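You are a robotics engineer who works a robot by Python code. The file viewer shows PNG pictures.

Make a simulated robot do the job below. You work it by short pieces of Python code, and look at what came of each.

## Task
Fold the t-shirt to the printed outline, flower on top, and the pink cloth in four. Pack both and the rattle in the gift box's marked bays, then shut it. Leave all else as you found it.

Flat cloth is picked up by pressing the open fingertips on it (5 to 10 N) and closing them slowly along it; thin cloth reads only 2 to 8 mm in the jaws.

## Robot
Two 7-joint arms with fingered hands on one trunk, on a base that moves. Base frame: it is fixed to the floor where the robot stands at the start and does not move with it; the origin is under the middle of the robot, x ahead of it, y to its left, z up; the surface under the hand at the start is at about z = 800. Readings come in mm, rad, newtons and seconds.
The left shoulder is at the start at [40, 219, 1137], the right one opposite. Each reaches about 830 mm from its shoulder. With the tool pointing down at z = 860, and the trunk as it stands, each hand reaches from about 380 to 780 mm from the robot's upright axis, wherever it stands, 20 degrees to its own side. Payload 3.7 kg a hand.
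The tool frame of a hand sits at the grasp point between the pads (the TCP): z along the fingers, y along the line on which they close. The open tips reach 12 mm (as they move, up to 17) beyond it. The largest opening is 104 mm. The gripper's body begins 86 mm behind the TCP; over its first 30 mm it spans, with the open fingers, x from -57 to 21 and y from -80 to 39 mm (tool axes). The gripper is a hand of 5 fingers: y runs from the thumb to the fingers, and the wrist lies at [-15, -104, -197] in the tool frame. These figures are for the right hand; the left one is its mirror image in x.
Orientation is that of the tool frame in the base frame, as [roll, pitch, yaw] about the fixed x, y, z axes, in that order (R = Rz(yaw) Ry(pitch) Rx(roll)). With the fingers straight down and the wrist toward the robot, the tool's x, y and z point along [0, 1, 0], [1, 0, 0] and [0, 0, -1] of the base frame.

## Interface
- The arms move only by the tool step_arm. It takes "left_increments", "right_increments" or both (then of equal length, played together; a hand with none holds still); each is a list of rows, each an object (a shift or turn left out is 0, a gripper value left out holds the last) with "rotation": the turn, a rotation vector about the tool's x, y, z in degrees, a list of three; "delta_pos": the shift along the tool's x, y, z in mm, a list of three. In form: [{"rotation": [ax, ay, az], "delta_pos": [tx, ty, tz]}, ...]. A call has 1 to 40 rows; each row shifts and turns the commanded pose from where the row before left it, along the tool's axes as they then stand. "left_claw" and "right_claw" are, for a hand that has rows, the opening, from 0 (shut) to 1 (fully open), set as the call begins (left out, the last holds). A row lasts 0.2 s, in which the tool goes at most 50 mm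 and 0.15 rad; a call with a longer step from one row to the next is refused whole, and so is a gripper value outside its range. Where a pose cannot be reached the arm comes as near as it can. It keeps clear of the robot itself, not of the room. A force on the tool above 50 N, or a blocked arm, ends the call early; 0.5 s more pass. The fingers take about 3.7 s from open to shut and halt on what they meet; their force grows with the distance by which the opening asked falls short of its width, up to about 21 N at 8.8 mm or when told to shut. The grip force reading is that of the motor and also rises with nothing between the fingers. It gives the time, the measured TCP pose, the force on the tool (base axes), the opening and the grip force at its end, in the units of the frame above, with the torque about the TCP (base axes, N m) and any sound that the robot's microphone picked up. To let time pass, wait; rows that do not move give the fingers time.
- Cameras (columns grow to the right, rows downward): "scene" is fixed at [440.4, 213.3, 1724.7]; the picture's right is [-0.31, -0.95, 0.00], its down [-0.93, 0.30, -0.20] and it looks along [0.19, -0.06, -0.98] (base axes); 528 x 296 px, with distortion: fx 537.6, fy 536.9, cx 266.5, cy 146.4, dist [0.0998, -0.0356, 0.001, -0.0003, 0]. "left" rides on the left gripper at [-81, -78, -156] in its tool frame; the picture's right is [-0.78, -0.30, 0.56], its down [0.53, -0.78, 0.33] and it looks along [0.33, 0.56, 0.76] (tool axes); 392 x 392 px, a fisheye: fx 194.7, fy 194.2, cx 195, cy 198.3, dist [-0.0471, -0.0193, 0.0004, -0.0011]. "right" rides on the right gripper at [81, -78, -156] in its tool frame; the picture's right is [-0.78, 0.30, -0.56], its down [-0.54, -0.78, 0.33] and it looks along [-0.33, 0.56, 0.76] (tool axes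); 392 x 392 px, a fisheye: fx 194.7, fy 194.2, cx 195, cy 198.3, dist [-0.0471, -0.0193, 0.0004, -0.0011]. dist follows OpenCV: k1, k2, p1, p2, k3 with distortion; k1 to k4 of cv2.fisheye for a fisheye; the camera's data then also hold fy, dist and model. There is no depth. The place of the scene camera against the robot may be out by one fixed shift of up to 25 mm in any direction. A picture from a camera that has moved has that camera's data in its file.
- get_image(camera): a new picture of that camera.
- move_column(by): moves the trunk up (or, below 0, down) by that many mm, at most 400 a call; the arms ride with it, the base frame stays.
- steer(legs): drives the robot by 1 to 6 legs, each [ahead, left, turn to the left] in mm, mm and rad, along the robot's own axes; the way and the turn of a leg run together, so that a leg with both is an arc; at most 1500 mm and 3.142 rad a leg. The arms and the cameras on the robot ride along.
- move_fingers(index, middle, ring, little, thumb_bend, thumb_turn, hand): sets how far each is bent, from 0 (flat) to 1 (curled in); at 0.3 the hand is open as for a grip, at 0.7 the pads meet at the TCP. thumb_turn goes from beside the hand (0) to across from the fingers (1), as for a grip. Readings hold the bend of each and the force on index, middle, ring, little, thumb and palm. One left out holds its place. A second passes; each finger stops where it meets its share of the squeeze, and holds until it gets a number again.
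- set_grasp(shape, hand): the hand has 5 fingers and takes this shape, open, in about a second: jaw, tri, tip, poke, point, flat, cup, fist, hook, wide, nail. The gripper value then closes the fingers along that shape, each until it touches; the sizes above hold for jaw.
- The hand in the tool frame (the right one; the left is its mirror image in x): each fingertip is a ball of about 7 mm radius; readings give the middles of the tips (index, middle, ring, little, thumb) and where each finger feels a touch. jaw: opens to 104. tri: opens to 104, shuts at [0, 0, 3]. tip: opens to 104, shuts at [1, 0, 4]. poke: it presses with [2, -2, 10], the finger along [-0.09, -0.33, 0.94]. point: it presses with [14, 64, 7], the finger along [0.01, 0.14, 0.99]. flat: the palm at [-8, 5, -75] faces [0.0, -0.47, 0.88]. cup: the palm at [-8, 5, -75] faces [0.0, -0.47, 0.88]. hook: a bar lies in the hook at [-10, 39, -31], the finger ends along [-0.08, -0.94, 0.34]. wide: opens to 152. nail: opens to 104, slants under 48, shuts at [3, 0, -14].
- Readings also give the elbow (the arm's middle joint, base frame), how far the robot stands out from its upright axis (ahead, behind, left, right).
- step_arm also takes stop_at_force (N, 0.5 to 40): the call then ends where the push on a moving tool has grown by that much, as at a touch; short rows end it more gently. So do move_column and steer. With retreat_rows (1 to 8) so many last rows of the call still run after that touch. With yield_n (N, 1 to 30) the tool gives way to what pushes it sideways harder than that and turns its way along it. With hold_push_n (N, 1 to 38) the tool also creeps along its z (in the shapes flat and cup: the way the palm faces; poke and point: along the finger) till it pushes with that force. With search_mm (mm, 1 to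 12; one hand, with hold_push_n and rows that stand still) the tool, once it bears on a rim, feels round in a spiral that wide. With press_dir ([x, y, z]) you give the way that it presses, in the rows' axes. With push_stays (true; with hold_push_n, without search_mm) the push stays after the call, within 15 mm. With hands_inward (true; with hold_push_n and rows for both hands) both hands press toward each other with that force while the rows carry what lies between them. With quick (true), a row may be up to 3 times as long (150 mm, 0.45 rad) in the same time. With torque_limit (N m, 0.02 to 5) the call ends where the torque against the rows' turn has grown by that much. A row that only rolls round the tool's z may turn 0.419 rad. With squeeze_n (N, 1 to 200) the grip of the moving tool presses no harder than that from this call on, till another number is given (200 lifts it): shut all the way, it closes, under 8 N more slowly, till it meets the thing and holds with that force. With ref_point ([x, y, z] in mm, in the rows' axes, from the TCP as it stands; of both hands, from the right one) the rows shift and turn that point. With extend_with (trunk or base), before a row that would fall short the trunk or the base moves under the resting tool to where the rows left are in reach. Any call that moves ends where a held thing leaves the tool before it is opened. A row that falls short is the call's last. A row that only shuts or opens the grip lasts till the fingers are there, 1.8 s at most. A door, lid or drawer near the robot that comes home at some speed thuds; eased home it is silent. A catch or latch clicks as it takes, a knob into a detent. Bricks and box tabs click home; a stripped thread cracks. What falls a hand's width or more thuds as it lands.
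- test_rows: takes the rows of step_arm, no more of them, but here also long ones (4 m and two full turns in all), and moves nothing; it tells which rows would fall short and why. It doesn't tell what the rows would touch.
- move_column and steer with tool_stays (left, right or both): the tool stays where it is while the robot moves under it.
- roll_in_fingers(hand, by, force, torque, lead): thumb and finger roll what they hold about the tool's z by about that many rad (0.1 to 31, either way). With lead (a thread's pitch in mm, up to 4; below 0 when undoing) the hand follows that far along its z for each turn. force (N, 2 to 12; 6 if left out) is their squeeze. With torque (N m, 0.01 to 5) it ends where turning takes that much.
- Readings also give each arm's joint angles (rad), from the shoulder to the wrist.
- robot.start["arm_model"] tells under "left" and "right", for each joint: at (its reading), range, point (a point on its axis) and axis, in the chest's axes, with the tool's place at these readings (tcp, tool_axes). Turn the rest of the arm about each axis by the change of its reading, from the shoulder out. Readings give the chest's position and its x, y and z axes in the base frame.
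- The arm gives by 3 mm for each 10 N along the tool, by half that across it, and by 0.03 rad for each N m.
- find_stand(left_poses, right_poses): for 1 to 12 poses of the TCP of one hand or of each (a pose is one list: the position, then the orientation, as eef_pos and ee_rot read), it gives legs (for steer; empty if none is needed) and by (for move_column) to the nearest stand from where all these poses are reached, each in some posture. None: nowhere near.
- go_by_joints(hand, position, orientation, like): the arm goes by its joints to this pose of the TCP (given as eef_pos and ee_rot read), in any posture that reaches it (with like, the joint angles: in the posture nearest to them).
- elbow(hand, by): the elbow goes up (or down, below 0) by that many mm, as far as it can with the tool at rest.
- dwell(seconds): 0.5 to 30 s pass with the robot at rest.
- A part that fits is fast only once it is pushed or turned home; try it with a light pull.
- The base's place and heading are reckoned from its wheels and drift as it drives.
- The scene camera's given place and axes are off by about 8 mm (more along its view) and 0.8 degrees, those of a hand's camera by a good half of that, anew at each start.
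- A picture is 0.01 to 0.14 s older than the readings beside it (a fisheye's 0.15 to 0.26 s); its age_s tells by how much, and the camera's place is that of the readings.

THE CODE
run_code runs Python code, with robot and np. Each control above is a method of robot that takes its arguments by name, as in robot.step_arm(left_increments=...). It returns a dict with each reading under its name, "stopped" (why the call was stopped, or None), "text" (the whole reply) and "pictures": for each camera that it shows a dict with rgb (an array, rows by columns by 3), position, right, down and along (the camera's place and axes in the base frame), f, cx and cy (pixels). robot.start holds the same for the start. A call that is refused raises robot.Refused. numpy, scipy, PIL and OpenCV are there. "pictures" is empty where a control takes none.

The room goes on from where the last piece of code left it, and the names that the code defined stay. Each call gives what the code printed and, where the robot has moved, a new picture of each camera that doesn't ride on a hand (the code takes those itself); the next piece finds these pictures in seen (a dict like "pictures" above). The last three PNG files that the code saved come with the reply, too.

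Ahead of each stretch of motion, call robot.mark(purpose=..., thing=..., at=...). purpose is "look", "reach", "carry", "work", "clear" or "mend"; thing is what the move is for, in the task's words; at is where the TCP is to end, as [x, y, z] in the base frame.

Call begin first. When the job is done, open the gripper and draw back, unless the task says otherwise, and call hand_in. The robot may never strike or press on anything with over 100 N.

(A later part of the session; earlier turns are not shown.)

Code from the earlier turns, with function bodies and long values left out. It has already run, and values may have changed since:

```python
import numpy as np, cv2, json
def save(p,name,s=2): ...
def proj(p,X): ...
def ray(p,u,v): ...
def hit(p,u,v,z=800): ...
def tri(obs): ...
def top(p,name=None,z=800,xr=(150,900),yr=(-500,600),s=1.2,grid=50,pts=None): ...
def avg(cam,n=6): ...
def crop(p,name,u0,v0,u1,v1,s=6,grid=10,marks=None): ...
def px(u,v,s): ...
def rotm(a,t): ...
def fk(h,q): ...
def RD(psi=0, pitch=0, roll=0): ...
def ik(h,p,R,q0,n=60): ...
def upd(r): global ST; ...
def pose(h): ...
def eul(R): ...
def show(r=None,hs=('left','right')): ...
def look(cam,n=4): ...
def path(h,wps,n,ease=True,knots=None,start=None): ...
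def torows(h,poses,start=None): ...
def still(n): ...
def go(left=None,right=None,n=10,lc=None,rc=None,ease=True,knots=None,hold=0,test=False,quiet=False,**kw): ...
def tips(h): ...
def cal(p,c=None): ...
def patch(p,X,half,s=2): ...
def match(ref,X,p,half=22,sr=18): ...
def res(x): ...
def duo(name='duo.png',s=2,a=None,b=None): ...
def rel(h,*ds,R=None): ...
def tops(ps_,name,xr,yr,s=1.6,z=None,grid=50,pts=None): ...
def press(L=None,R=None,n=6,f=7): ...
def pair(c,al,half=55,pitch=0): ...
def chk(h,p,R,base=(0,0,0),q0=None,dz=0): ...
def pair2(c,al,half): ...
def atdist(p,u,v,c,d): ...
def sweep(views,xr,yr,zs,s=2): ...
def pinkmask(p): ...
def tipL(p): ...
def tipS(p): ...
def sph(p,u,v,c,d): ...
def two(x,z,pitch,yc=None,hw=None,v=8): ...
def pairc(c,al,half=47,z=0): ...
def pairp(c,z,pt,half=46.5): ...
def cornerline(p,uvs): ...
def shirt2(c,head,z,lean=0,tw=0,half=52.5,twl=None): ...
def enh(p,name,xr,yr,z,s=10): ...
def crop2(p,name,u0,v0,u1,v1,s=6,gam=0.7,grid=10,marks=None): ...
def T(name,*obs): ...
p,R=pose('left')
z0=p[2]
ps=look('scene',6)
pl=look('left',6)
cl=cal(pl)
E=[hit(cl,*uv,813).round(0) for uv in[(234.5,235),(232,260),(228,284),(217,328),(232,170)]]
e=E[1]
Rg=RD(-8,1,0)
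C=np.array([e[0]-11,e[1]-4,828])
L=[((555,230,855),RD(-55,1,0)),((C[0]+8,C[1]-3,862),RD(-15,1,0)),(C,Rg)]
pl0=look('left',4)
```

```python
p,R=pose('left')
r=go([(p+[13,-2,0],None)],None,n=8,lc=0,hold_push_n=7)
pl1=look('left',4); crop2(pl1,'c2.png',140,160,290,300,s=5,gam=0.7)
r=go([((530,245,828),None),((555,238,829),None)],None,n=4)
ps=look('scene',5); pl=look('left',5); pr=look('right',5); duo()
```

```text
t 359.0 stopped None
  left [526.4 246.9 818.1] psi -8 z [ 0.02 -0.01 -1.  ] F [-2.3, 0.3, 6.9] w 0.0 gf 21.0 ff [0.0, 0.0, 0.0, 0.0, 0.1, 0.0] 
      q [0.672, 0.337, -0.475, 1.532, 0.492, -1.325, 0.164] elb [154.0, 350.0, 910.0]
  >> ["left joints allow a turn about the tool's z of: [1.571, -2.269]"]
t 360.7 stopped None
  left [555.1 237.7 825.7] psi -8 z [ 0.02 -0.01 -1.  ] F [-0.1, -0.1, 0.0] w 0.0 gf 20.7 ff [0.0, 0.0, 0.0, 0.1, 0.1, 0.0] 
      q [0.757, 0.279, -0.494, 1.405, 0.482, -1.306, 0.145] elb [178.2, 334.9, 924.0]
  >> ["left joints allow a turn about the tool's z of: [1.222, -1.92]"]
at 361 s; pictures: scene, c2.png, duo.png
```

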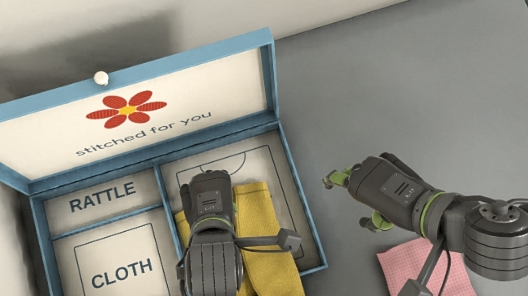

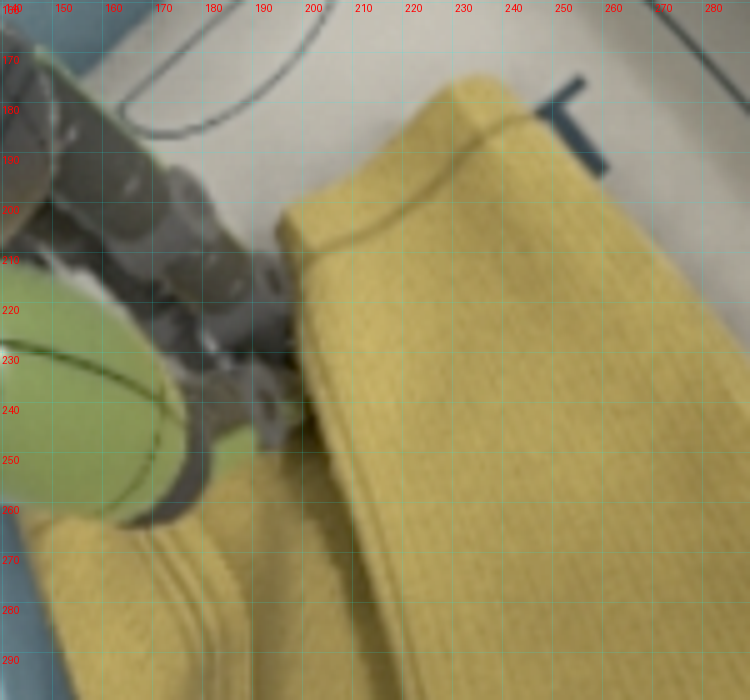

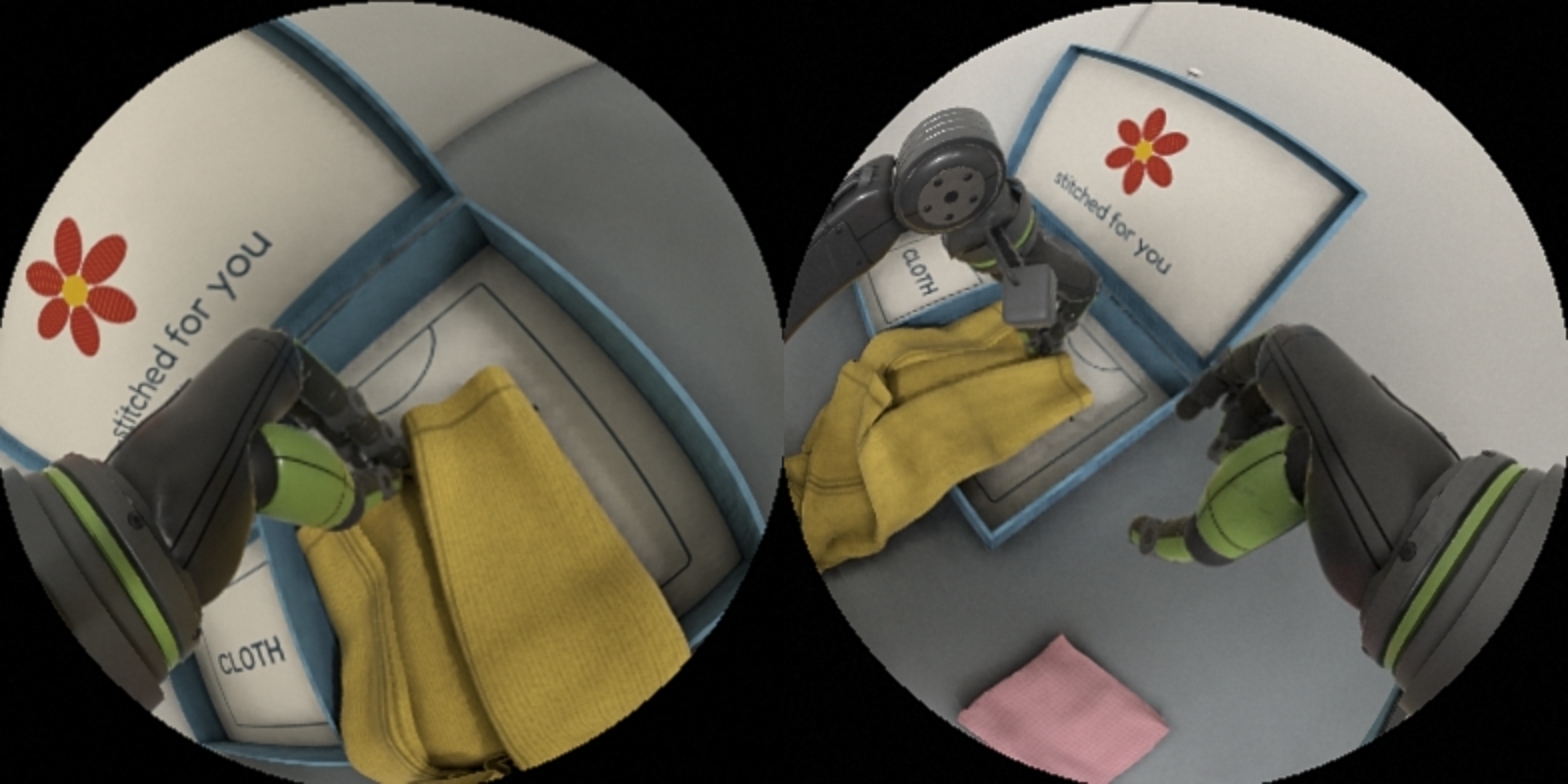

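```python
r=go([((586,226,828),None)],None,n=4)
ps=look('scene',6); pl=look('left',6); pr=look('right',6); duo()
crop2(ps,'c1.png',145,135,330,296,s=5,grid=20)
```

```text
t 361.8 stopped None
  left [585.5 225.9 827.5] psi -8 z [ 0.02 -0.01 -1.  ] F [-0.2, 0.1, -0.5] w 0.0 gf 21.3 ff [0.0, 0.0, 0.0, 0.0, 0.0, 0.1] 
      q [0.845, 0.209, -0.513, 1.239, 0.469, -1.251, 0.119] elb [203.0, 317.1, 941.2]
  >> ["left joints allow a turn about the tool's z of: [1.047, -1.571]"]
at 363 s; pictures: scene, duo.png, c1.png
```

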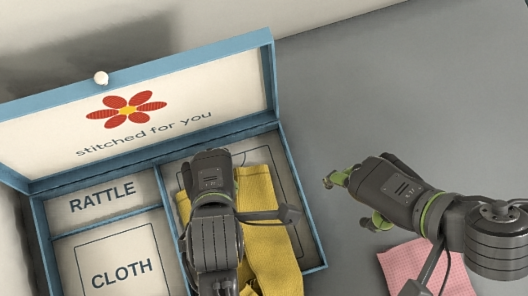

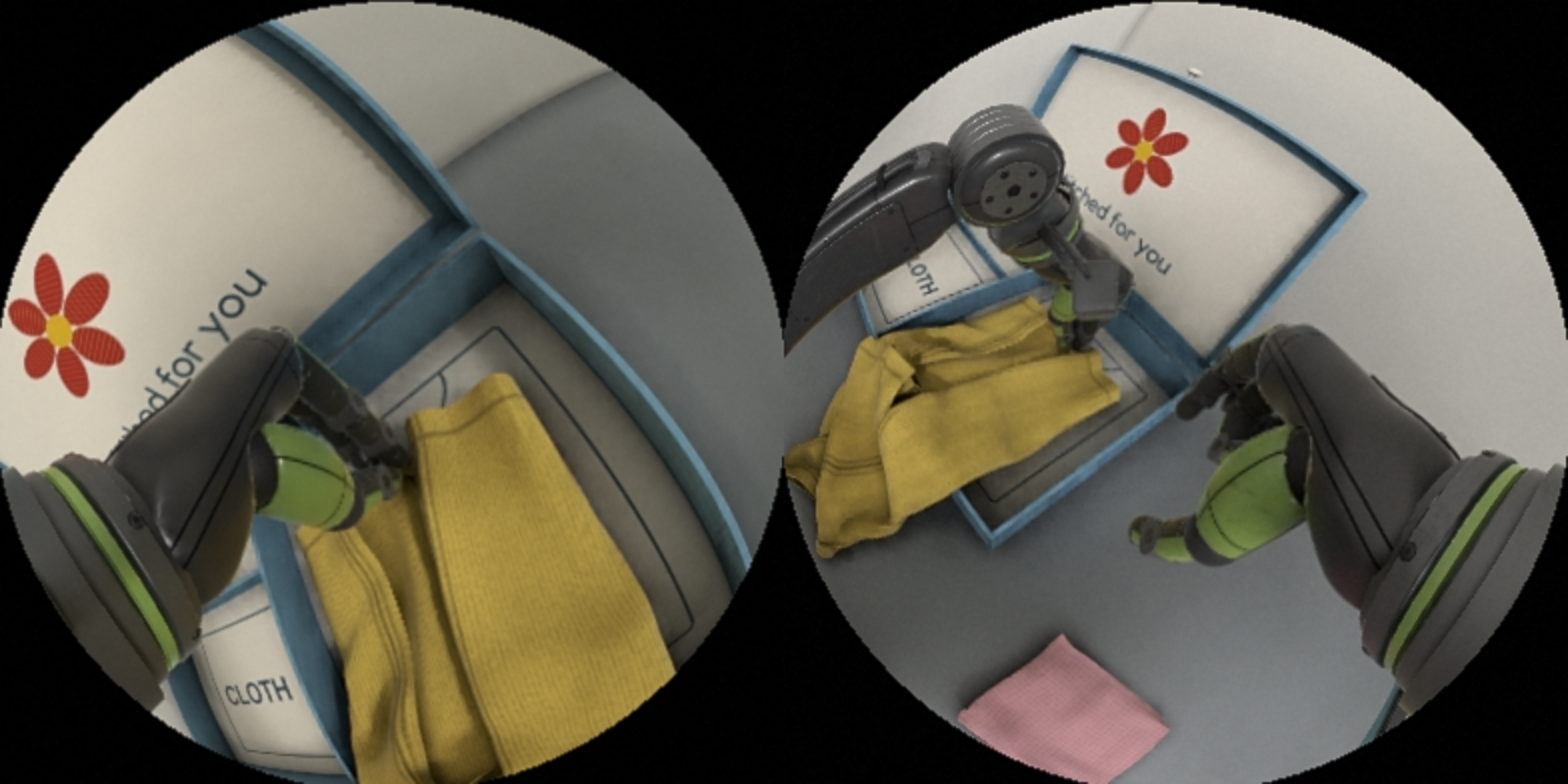

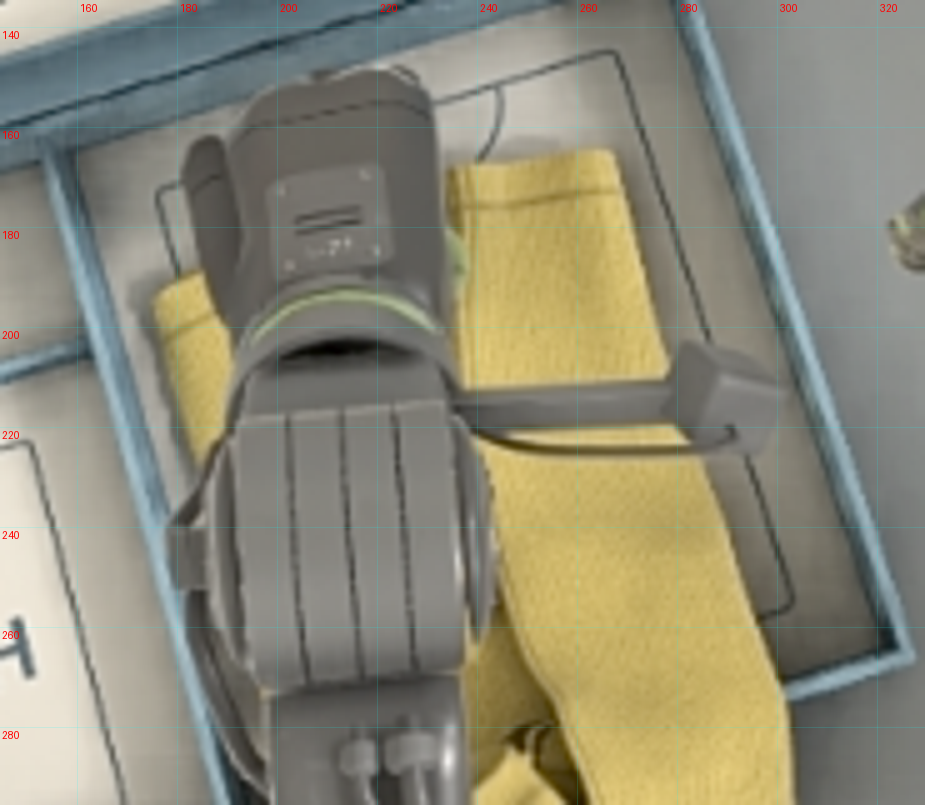

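```python
r=go([((597,217,826),None)],None,n=3,quiet=True)
r=go([((599,217,834),None),((597,220,865),None)],None,n=6,lc=0.3,quiet=True)
r=upd(robot.set_grasp(shape='jaw',hand='right'))
robot.mark(purpose='mend',thing='t-shirt',at=[300,250,900])
L=[((500,270,925),RD(-15,2,0)),((305,325,925),RD(-35,0,0))]
Rr=[((310,85,925),RD(28,0,0))]
go(L,Rr,n=12,test=True)
r=go(L,Rr,n=12,rc=0.35,lc=0.35)
ps=look('scene',6); pl=look('left',10); pr=look('right',10); duo()
crop2(ps,'c1.png',145,135,330,296,s=5,grid=20)
```

```text
>> ["left joints allow a turn about the tool's z of: [0.873, -1.571]"]
  >> ["left joints allow a turn about the tool's z of: [1.047, -1.571]"]
TEST every row is in reach
left fingertips at the last pose, as now bent (base frame): [[320.0, 307.0, 921.0], [330.0, 321.0, 921.0], [339.0, 334.0, 925.0], [349.0, 345.0, 937.0], [285.0, 339.0, 922.0]]
right fingertips at the last pose, as now bent (base frame): [[358.0, 118.0, 922.0], [361.0, 100.0, 921.0], [370.0, 85.0, 924.0], [374.0, 69.0, 940.0], [258.0, 57.0, 922.0]]
t 369.6 stopped None
  left [304.4 325.6 925.2] psi -35 z [-0.  0. -1.] F [0.3, 0.0, -0.2] w 35.0 gf 0.0 ff [0.0, 0.0, 0.0, 0.1, 0.0, 0.0] 
      q [0.297, 0.798, 0.087, 2.213, 1.246, -1.689, -0.173] elb [14.9, 460.1, 931.0]
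  right [309.3  85.6 924.5] psi 28 z [-0.  0. -1.] F [0.2, 0.3, -0.1] w 36.7 gf 0.0 ff [0.0, 0.0, 0.1, 0.0, 0.1, 0.1] 
      q [1.381, 0.312, -1.463, 2.272, 0.808, -1.717, 1.517] elb [355.1, -238.1, 1080.0]
  >> ["left joints allow a turn about the tool's z of: [3.316, -2.443]", "right joints allow a turn about the tool's z of: [1.745, -4.363]"]
at 370 s; pictures: scene, duo.png, c1.png
```

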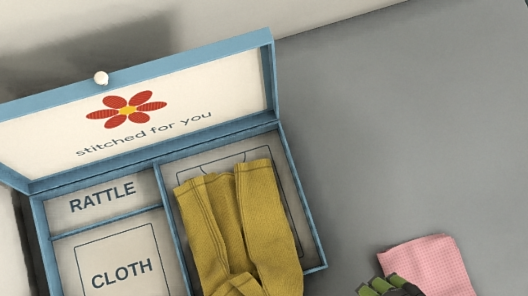

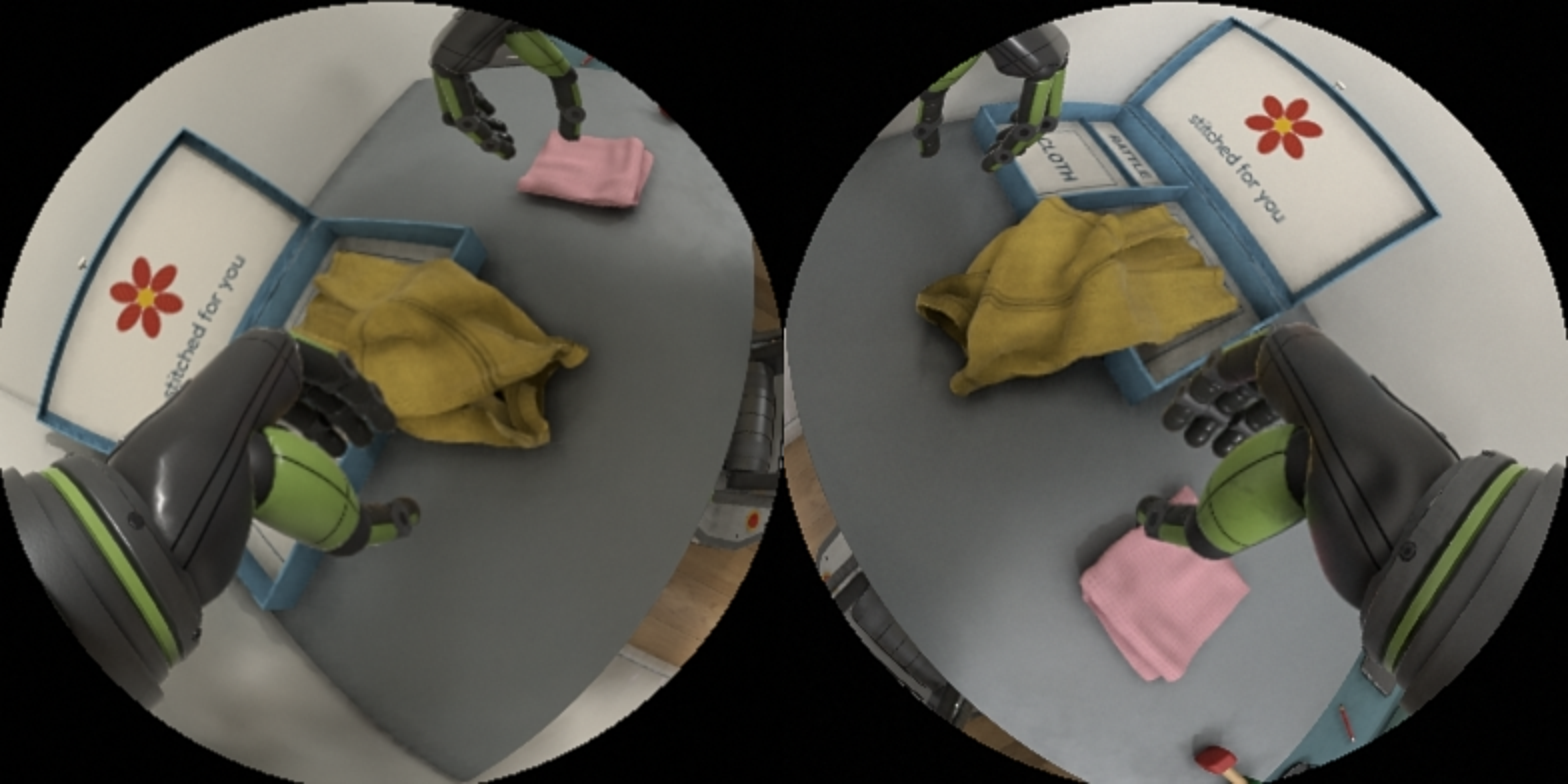

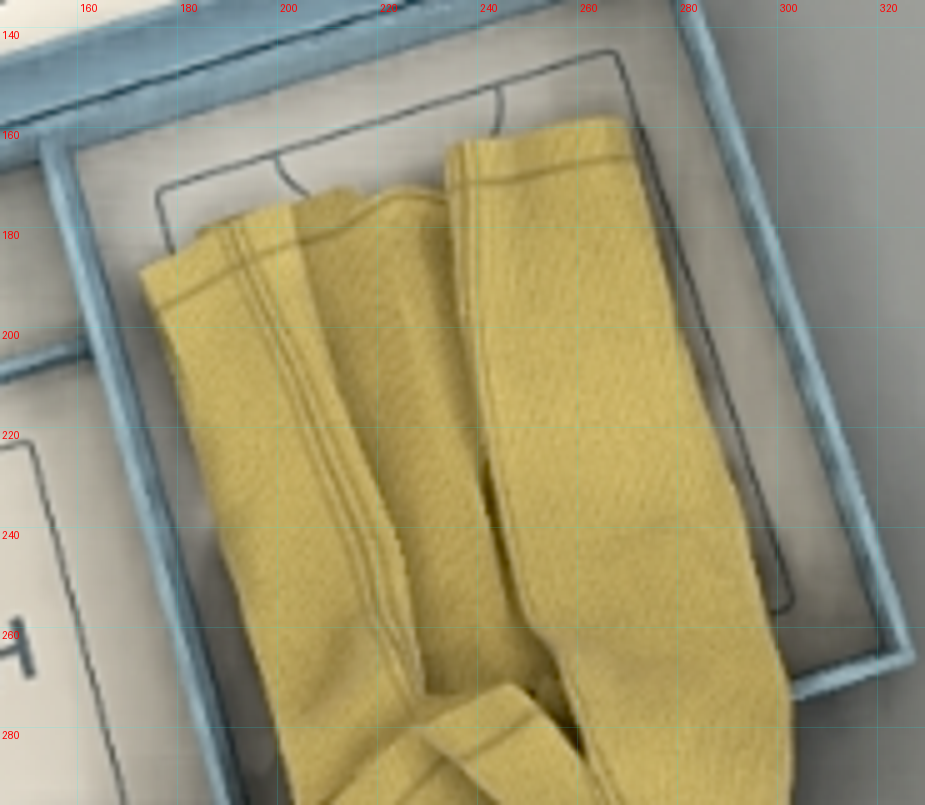

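```python
cl=cal(pl); cs=cal(ps); cr=cal(pr)
crop2(pl,'c2.png',180,125,305,235,s=9,gam=0.55)
crop2(pr,'c3.png',55,95,175,210,s=9,gam=0.55)
print('hem',[hit(cs,u,v,810).round(0)[:2] for u,v in[(172.5,188),(212,172),(269.5,158.5),(298,258),(195,268)]])
```

```text
hem [array([602., 322.]), array([607., 252.]), array([598., 153.]), array([427., 161.]), array([466., 324.])]
at 370 s; pictures: c2.png, c3.png
```

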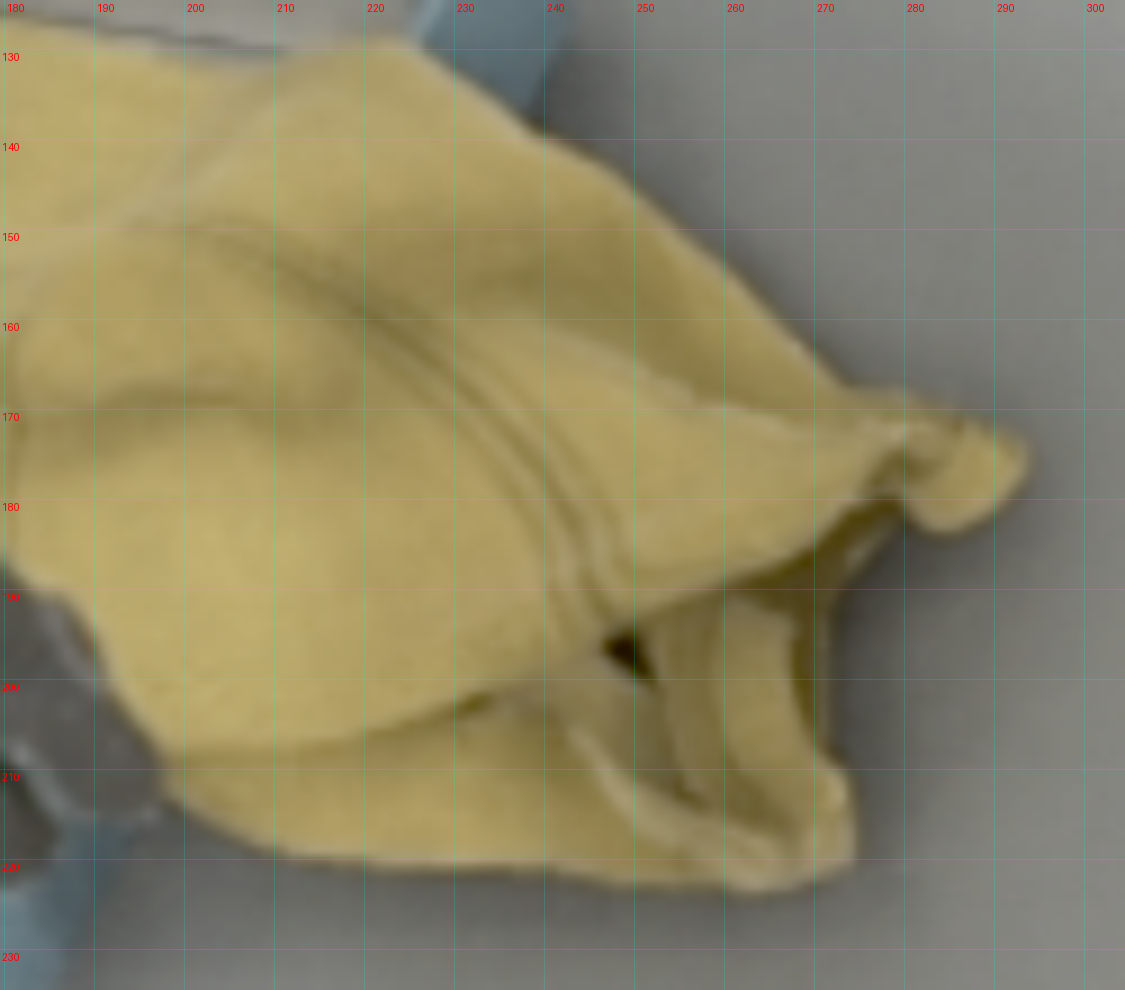

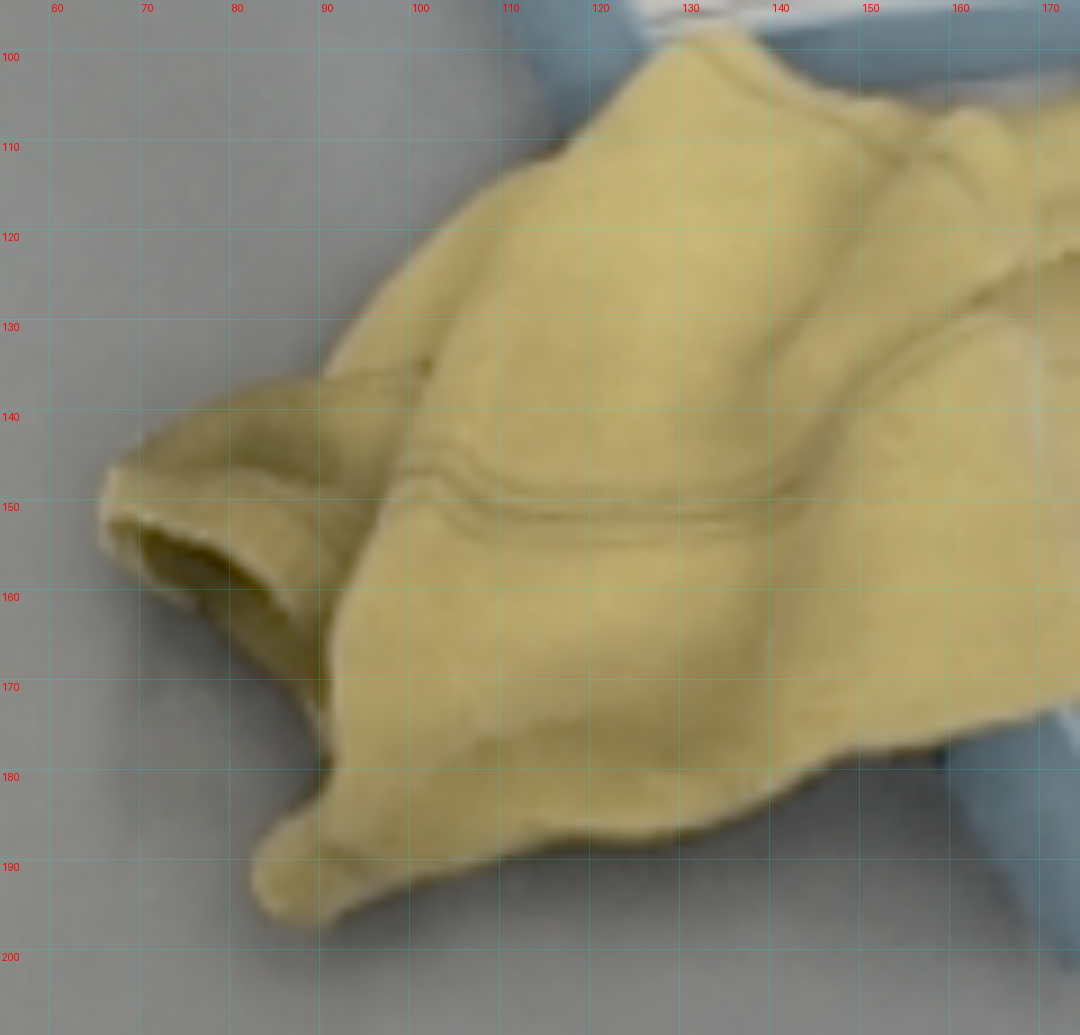

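```python
T('R tip',(cl,292,176),(cr,85,194)); T('R seam',(cl,280,173),(cr,92,189)); T('L tip',(cl,273,215),(cr,66,151)); T('R shoulder pt',(cl,246,194),(cr,99,148)); T('L shoulder fold',(cl,243,206),(cr,100,136))
for z in (802,812,822): print(z,'R: edge',[hit(cr,*uv,z).round(0)[:2].tolist() for uv in[(83,192),(90,197),(100,193),(115,188),(130,187),(91,178),(92,165)]])
for z in (808,818,828,838): print(z,'L: edge',[hit(cl,*uv,z).round(0)[:2].tolist() for uv in[(274,218),(263,223),(245,222),(225,220),(208,218),(270,200)]])
print('box corner top R',hit(cr,187,200,840).round(0))
```

```text
R tip [266. 201. 817.] [[2.3, 0.8], [2.0, -1.5]]
R seam [282. 203. 818.] [[4.2, 1.4], [3.5, -2.8]]
L tip [262. 267. 838.] [[2.9, 1.1], [2.2, -1.7]]
R shoulder pt [315. 254. 831.] [[2.4, 1.0], [2.0, -1.5]]
L shoulder fold [318. 272. 832.] [[-2.0, -1.0], [-1.7, 1.1]]
802 R: edge [[264.0, 209.0], [270.0, 197.0], [288.0, 195.0], [314.0, 191.0], [338.0, 181.0], [287.0, 224.0], [298.0, 244.0]]
812 R: edge [[262.0, 206.0], [268.0, 194.0], [285.0, 192.0], [310.0, 188.0], [333.0, 179.0], [284.0, 220.0], [295.0, 239.0]]
822 R: edge [[260.0, 203.0], [266.0, 191.0], [282.0, 190.0], [306.0, 186.0], [328.0, 177.0], [280.0, 216.0], [291.0, 235.0]]
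808 L: edge [[272.0, 267.0], [285.0, 280.0], [311.0, 290.0], [344.0, 301.0], [374.0, 311.0], [290.0, 245.0]]
818 L: edge [[270.0, 268.0], [281.0, 281.0], [307.0, 290.0], [338.0, 301.0], [367.0, 311.0], [287.0, 247.0]]
828 L: edge [[267.0, 269.0], [278.0, 282.0], [303.0, 291.0], [333.0, 301.0], [361.0, 310.0], [283.0, 249.0]]
838 L: edge [[264.0, 271.0], [274.0, 282.0], [298.0, 291.0], [327.0, 301.0], [354.0, 310.0], [279.0, 251.0]]
box corner top R [391. 113. 840.]
at 370 s; pictures: none, as the robot has not moved
```

```python
robot.mark(purpose='mend',thing='t-shirt',at=[283,268,817])
Rg=RD(-12,0,0)
L=[((274,275,880),RD(-16,0,0)),((272,272,826),Rg)]
go(L,None,n=8,test=True)
r=go(L,None,n=8,lc=0.34)
print(tips('left').round(0))
r=go([],None,n=6,hold_push_n=7)
pl0=look('left',4); crop2(pl0,'c1.png',140,160,290,300,s=6,gam=0.6)
pr=look('right',4); crop2(pr,'c3.png',45,95,175,210,s=7,gam=0.55)
```

```text
TEST every row is in reach
left fingertips at the last pose, as now bent (base frame): [[295.0, 260.0, 822.0], [299.0, 277.0, 822.0], [303.0, 293.0, 826.0], [308.0, 307.0, 838.0], [247.0, 277.0, 823.0]]
t 371.7 stopped None
  left [272.1 272.1 826.4] psi -12 z [-0. -0. -1.] F [0.1, 0.1, 0.1] w 35.0 gf 0.0 ff [0.0, 0.1, 0.0, 0.0, 0.0, 0.0] 
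      q [-0.087, 0.635, -0.052, 2.445, 0.635, -1.506, 0.194] elb [-63.1, 405.0, 879.0]
  >> ["left joints allow a turn about the tool's z of: [4.014, -1.396]"]
[[295. 261. 822.]
 [299. 278. 822.]
 [303. 293. 827.]
 [308. 307. 838.]
 [247. 278. 824.]]
t 373.1 stopped None
  left [272.1 271.8 815. ] psi -12 z [ 0.01 -0.01 -1.  ] F [0.5, 0.1, 6.1] w 35.4 gf 0.1 ff [0.0, 0.1, 0.0, 0.2, 0.1, 0.0] 
      q [-0.124, 0.628, -0.058, 2.426, 0.609, -1.454, 0.175] elb [-72.0, 402.0, 878.0]
  >> ["left joints allow a turn about the tool's z of: [4.014, -1.396]"]
at 373 s; pictures: scene, c1.png, c3.png
```

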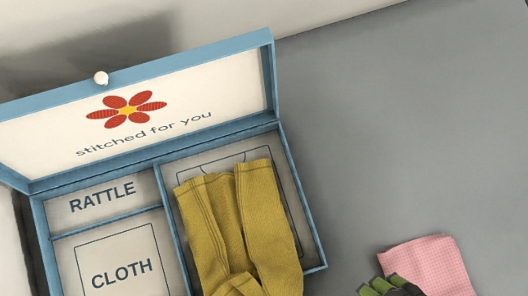

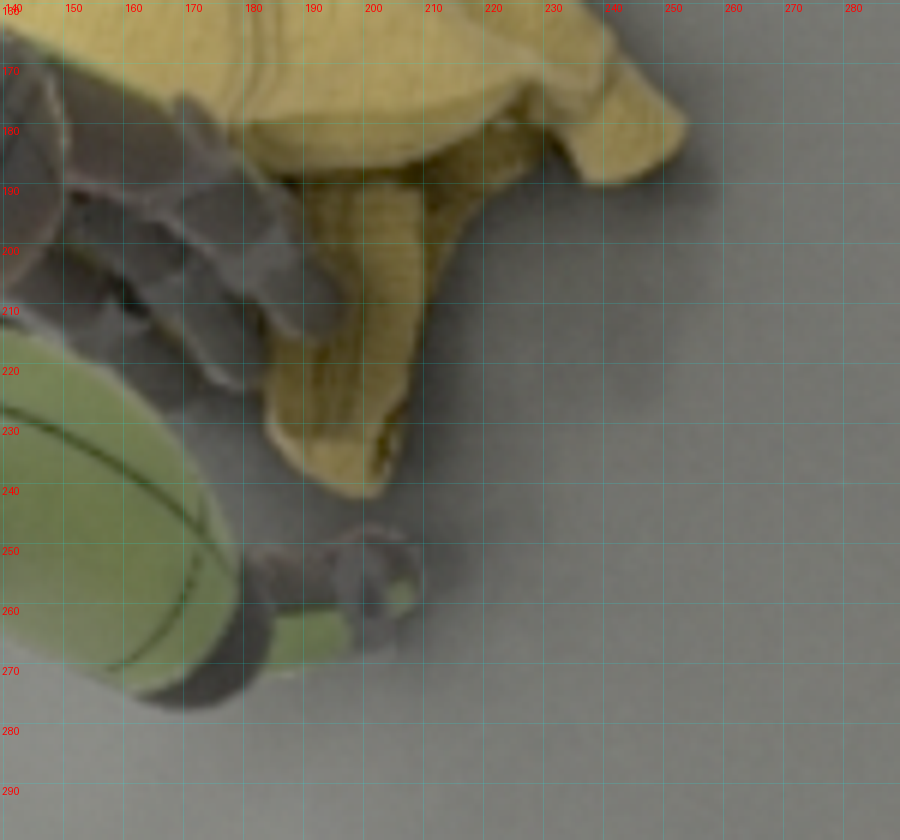

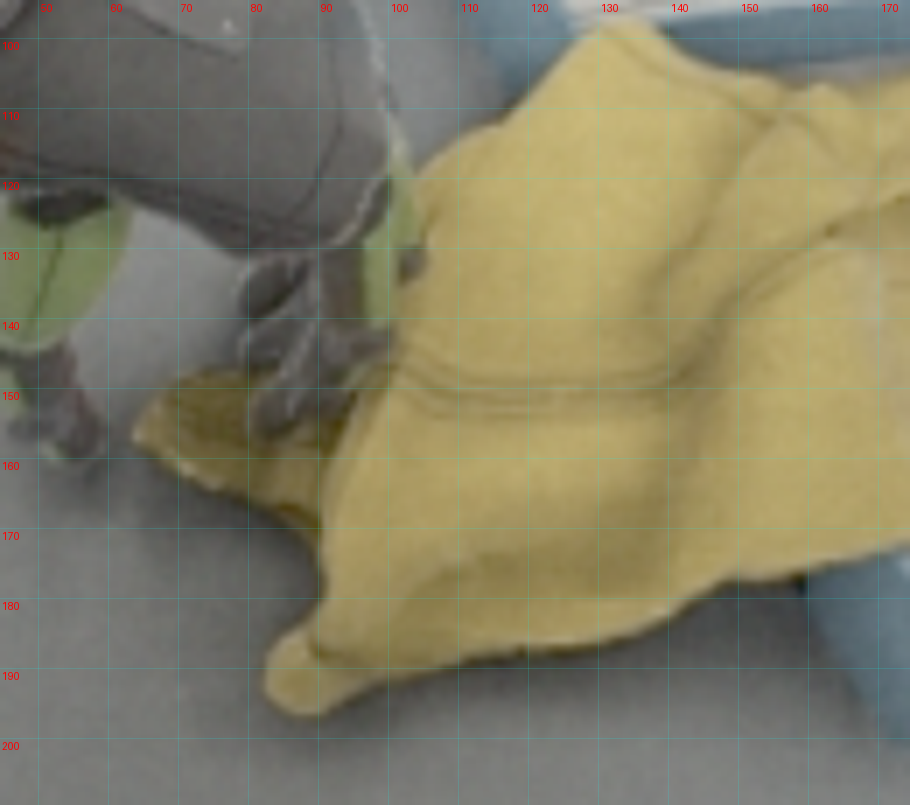

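```python
p,R=pose('left')
r=go([(p+[3,-1,0],None)],None,n=9,lc=0,hold_push_n=7)
pl1=look('left',4); crop2(pl1,'c1.png',140,160,290,300,s=5,gam=0.6)
r=go([((280,280,838),RD(-18,0,-4)),((284,298,852),RD(-25,0,-8))],None,n=4)
pl=look('left',5); pr=look('right',6); duo(); crop2(pr,'c3.png',45,95,175,210,s=7,gam=0.55)
```

```text
t 376.9 stopped None
  left [274.  271.1 815.7] psi -12 z [ 0.   -0.01 -1.  ] F [-1.3, 0.5, 6.7] w 0.0 gf 21.0 ff [0.0, 0.1, 0.0, 0.1, 0.1, 0.0] 
      q [-0.108, 0.627, -0.066, 2.421, 0.609, -1.464, 0.178] elb [-68.0, 402.0, 876.9]
  >> ["left joints allow a turn about the tool's z of: [4.014, -1.396]"]
t 378.8 stopped None
  left [284.5 297.5 848. ] psi -25 z [-0.06 -0.12 -0.99] F [0.4, -0.4, -0.1] w 0.0 gf 21.2 ff [0.0, 0.1, 0.0, 0.0, 0.0, 0.1] 
      q [0.01, 0.747, 0.077, 2.255, 1.094, -1.482, -0.044] elb [-43.8, 437.9, 904.2]
  >> ["left joints allow a turn about the tool's z of: [3.491, -1.047]"]
at 379 s; pictures: scene, c1.png, duo.png, c3.png
```

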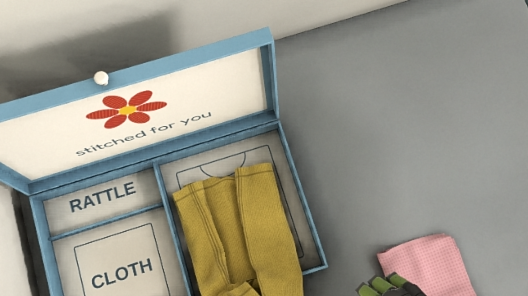

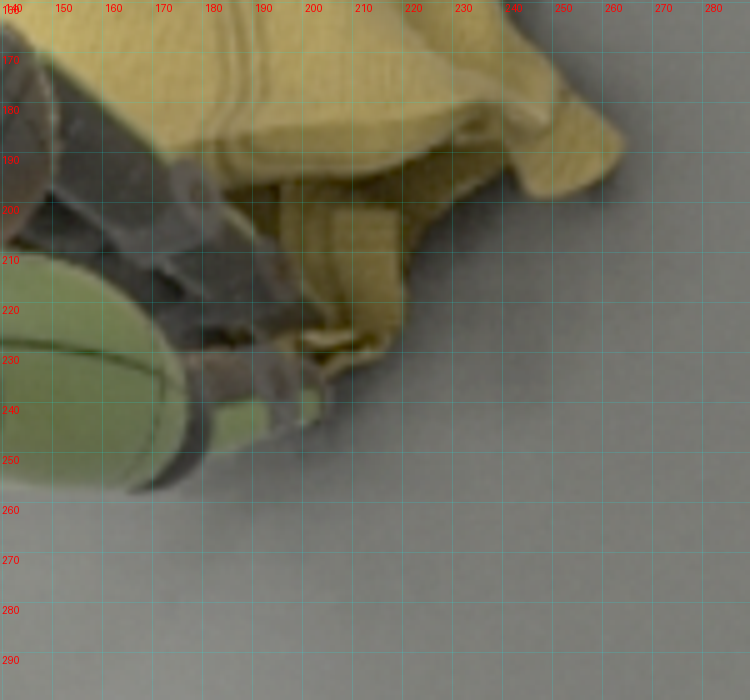

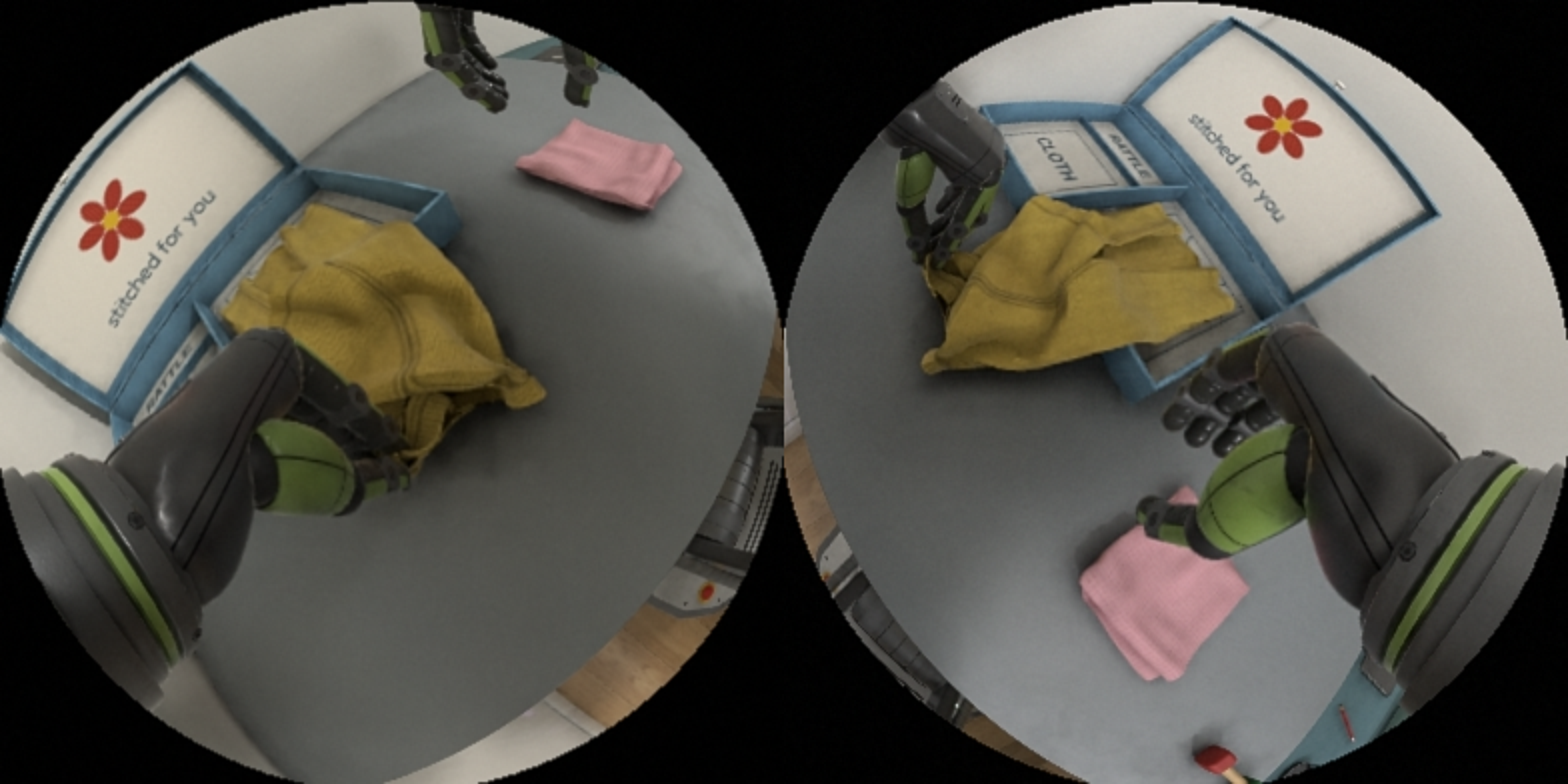

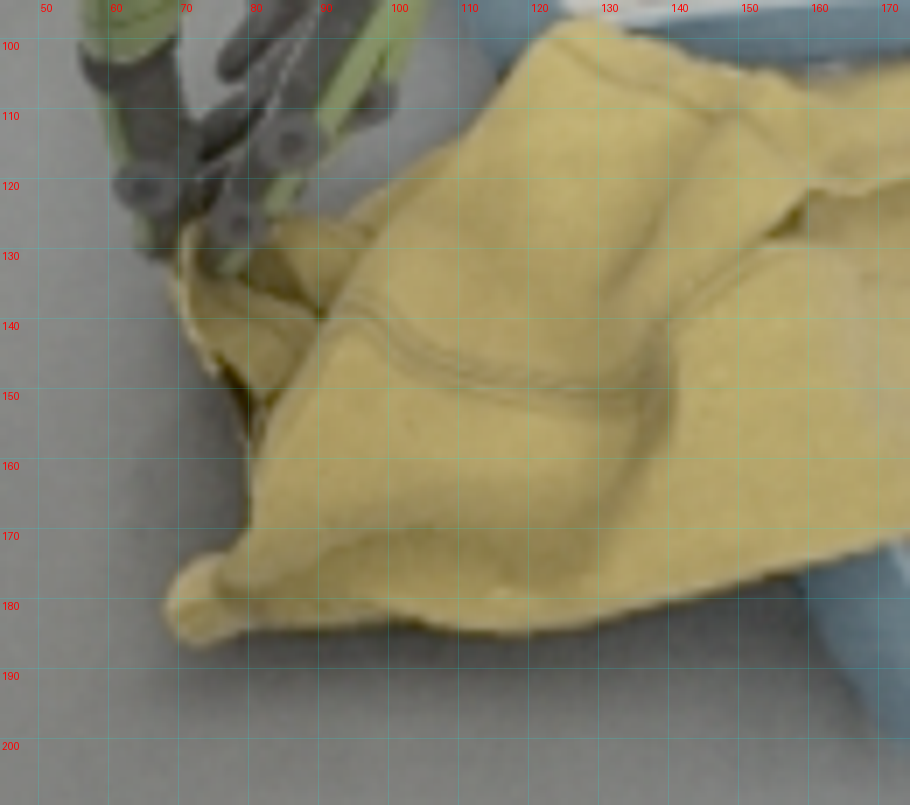

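```python
cl=cal(pl); cr=cal(pr)
T('R tip',(cl,271,198),(cr,69,182)); T('R seam',(cl,258,186),(cr,77,179))
for z in (802,812): print(z,[hit(cr,*uv,z).round(0)[:2].tolist() for uv in[(68,181),(73,186.5),(74,173.5),(85,184),(100,183),(80,165)]])
```

```text
R tip [248. 223. 830.] [[1.4, 0.7], [0.8, -0.8]]
R seam [262. 221. 835.] [[4.0, 1.7], [2.1, -2.3]]
802 [[250.0, 237.0], [254.0, 225.0], [265.0, 243.0], [274.0, 219.0], [297.0, 209.0], [280.0, 253.0]]
812 [[249.0, 232.0], [252.0, 221.0], [262.0, 239.0], [271.0, 215.0], [293.0, 206.0], [277.0, 248.0]]
at 379 s; pictures: none, as the robot has not moved
```

```python
robot.mark(purpose='mend',thing='t-shirt',at=[262,219,808])
Rg=RD(15,0,10)
L=[((284,300,850),RD(-30,0,-18))]
Rr=[((275,180,900),RD(20,0,10)),((262,217,860),Rg),((261,219,819),Rg)]
go(L,Rr,n=10,test=True)
r=go(L,Rr,n=10,rc=0.34)
print(tips('right').round(0))
r=go(None,[],n=6,hold_push_n=7)
pr0=look('right',4); crop2(pr0,'c1.png',100,150,250,300,s=6,gam=0.55)
```

```text
TEST every row is in reach
left fingertips at the last pose, as now bent (base frame): [[285.0, 290.0, 847.0], [291.0, 307.0, 842.0], [297.0, 323.0, 842.0], [308.0, 337.0, 848.0], [277.0, 302.0, 846.0]]
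right fingertips at the last pose, as now bent (base frame): [[284.0, 231.0, 816.0], [288.0, 215.0, 813.0], [293.0, 200.0, 814.0], [300.0, 184.0, 823.0], [236.0, 213.0, 816.0]]
t 381.3 stopped None
  left [284.7 299.9 849.2] psi -30 z [-0.15 -0.27 -0.95] F [0.4, -0.6, -0.8] w 0.0 gf 21.4 ff [0.2, 0.0, 0.0, 0.0, 0.1, 0.0] 
      q [0.058, 0.747, 0.098, 2.093, 1.328, -1.513, -0.161] elb [-33.0, 439.9, 906.9]
  right [261.4 218.3 818.6] psi 15 z [-0.04  0.16 -0.99] F [0.2, 0.2, -0.1] w 36.4 gf 0.1 ff [0.0, 0.1, 0.0, 0.1, 0.0, 0.0] 
      q [1.093, -0.096, -1.655, 1.861, 0.435, -1.693, 1.838] elb [309.0, -116.1, 991.0]
  >> ["left joints allow a turn about the tool's z of: [3.142, -2.618]", "right joints allow a turn about the tool's z of: [1.047, -3.491]"]
[[283. 231. 816.]
 [289. 215. 813.]
 [293. 199. 815.]
 [300. 183. 823.]
 [236. 212. 816.]]
t 383.0 stopped None
  right [261.2 220.6 812.6] psi 15 z [-0.04  0.16 -0.99] F [0.8, -0.1, 6.5] w 35.7 gf 0.0 ff [0.0, 0.0, 0.0, 0.0, 0.0, 0.0] 
      q [1.082, -0.101, -1.667, 1.843, 0.417, -1.681, 1.841] elb [307.0, -113.9, 987.9]
  >> ["right joints allow a turn about the tool's z of: [1.047, -3.491]"]
at 383 s; pictures: scene, c1.png
```

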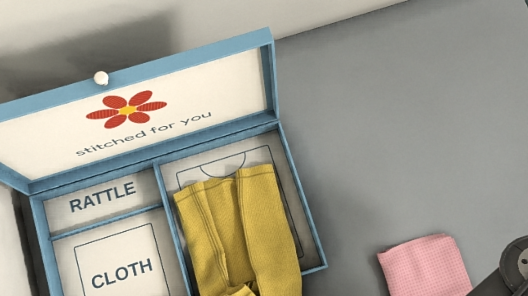

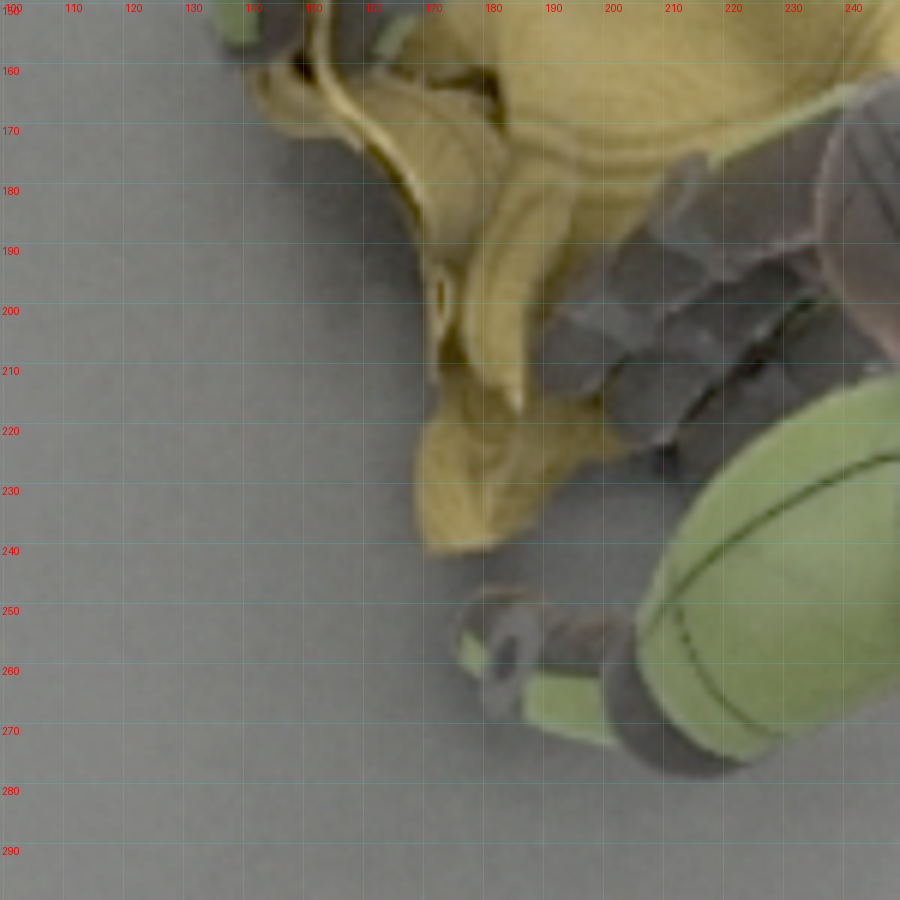

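```python
p,R=pose('right')
r=go(None,[(p+[4,4,0],None)],n=9,rc=0,hold_push_n=7)
pr1=look('right',4); crop2(pr1,'c1.png',100,150,250,300,s=5,gam=0.55)
robot.mark(purpose='mend',thing='t-shirt',at=[300,190,885])
r=go([((300,290,893),RD(-26,0,-10))],[((272,215,835),RD(18,0,10)),((296,192,885),RD(24,0,10))],n=6)
ps=look('scene',4); pl=look('left',5); pr=look('right',5); duo()
```

```text
t 387.0 stopped None
  right [263.8 224.  812. ] psi 15 z [-0.04  0.16 -0.99] F [-1.0, -0.9, 6.8] w 0.0 gf 21.4 ff [0.0, 0.1, 0.1, 0.1, 0.0, 0.1] 
      q [1.082, -0.106, -1.658, 1.822, 0.424, -1.669, 1.827] elb [305.9, -113.0, 987.9]
  >> ["right joints allow a turn about the tool's z of: [0.873, -1.571]"]
t 389.1 stopped None
  left [300.4 289.6 893.2] psi -26 z [-0.08 -0.16 -0.98] F [0.3, -0.6, -0.4] w 0.0 gf 20.9 ff [0.0, 0.0, 0.1, 0.0, 0.1, 0.1] 
      q [0.211, 0.784, 0.017, 2.229, 1.211, -1.573, 0.047] elb [-1.0, 453.0, 920.0]
  right [297.2 192.2 881.5] psi 24 z [-0.07  0.16 -0.99] F [0.2, 0.2, -0.4] w 0.0 gf 3.4 ff [0.0, 0.0, 0.0, 0.0, 0.0, 0.0] 
      q [1.187, 0.058, -1.473, 1.991, 0.585, -1.641, 1.59] elb [334.1, -161.0, 1016.9]
  >> ["left joints allow a turn about the tool's z of: [3.316, -2.443]", "right joints allow a turn about the tool's z of: [1.571, -4.189]"]
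at 390 s; pictures: scene, c1.png, duo.png
```

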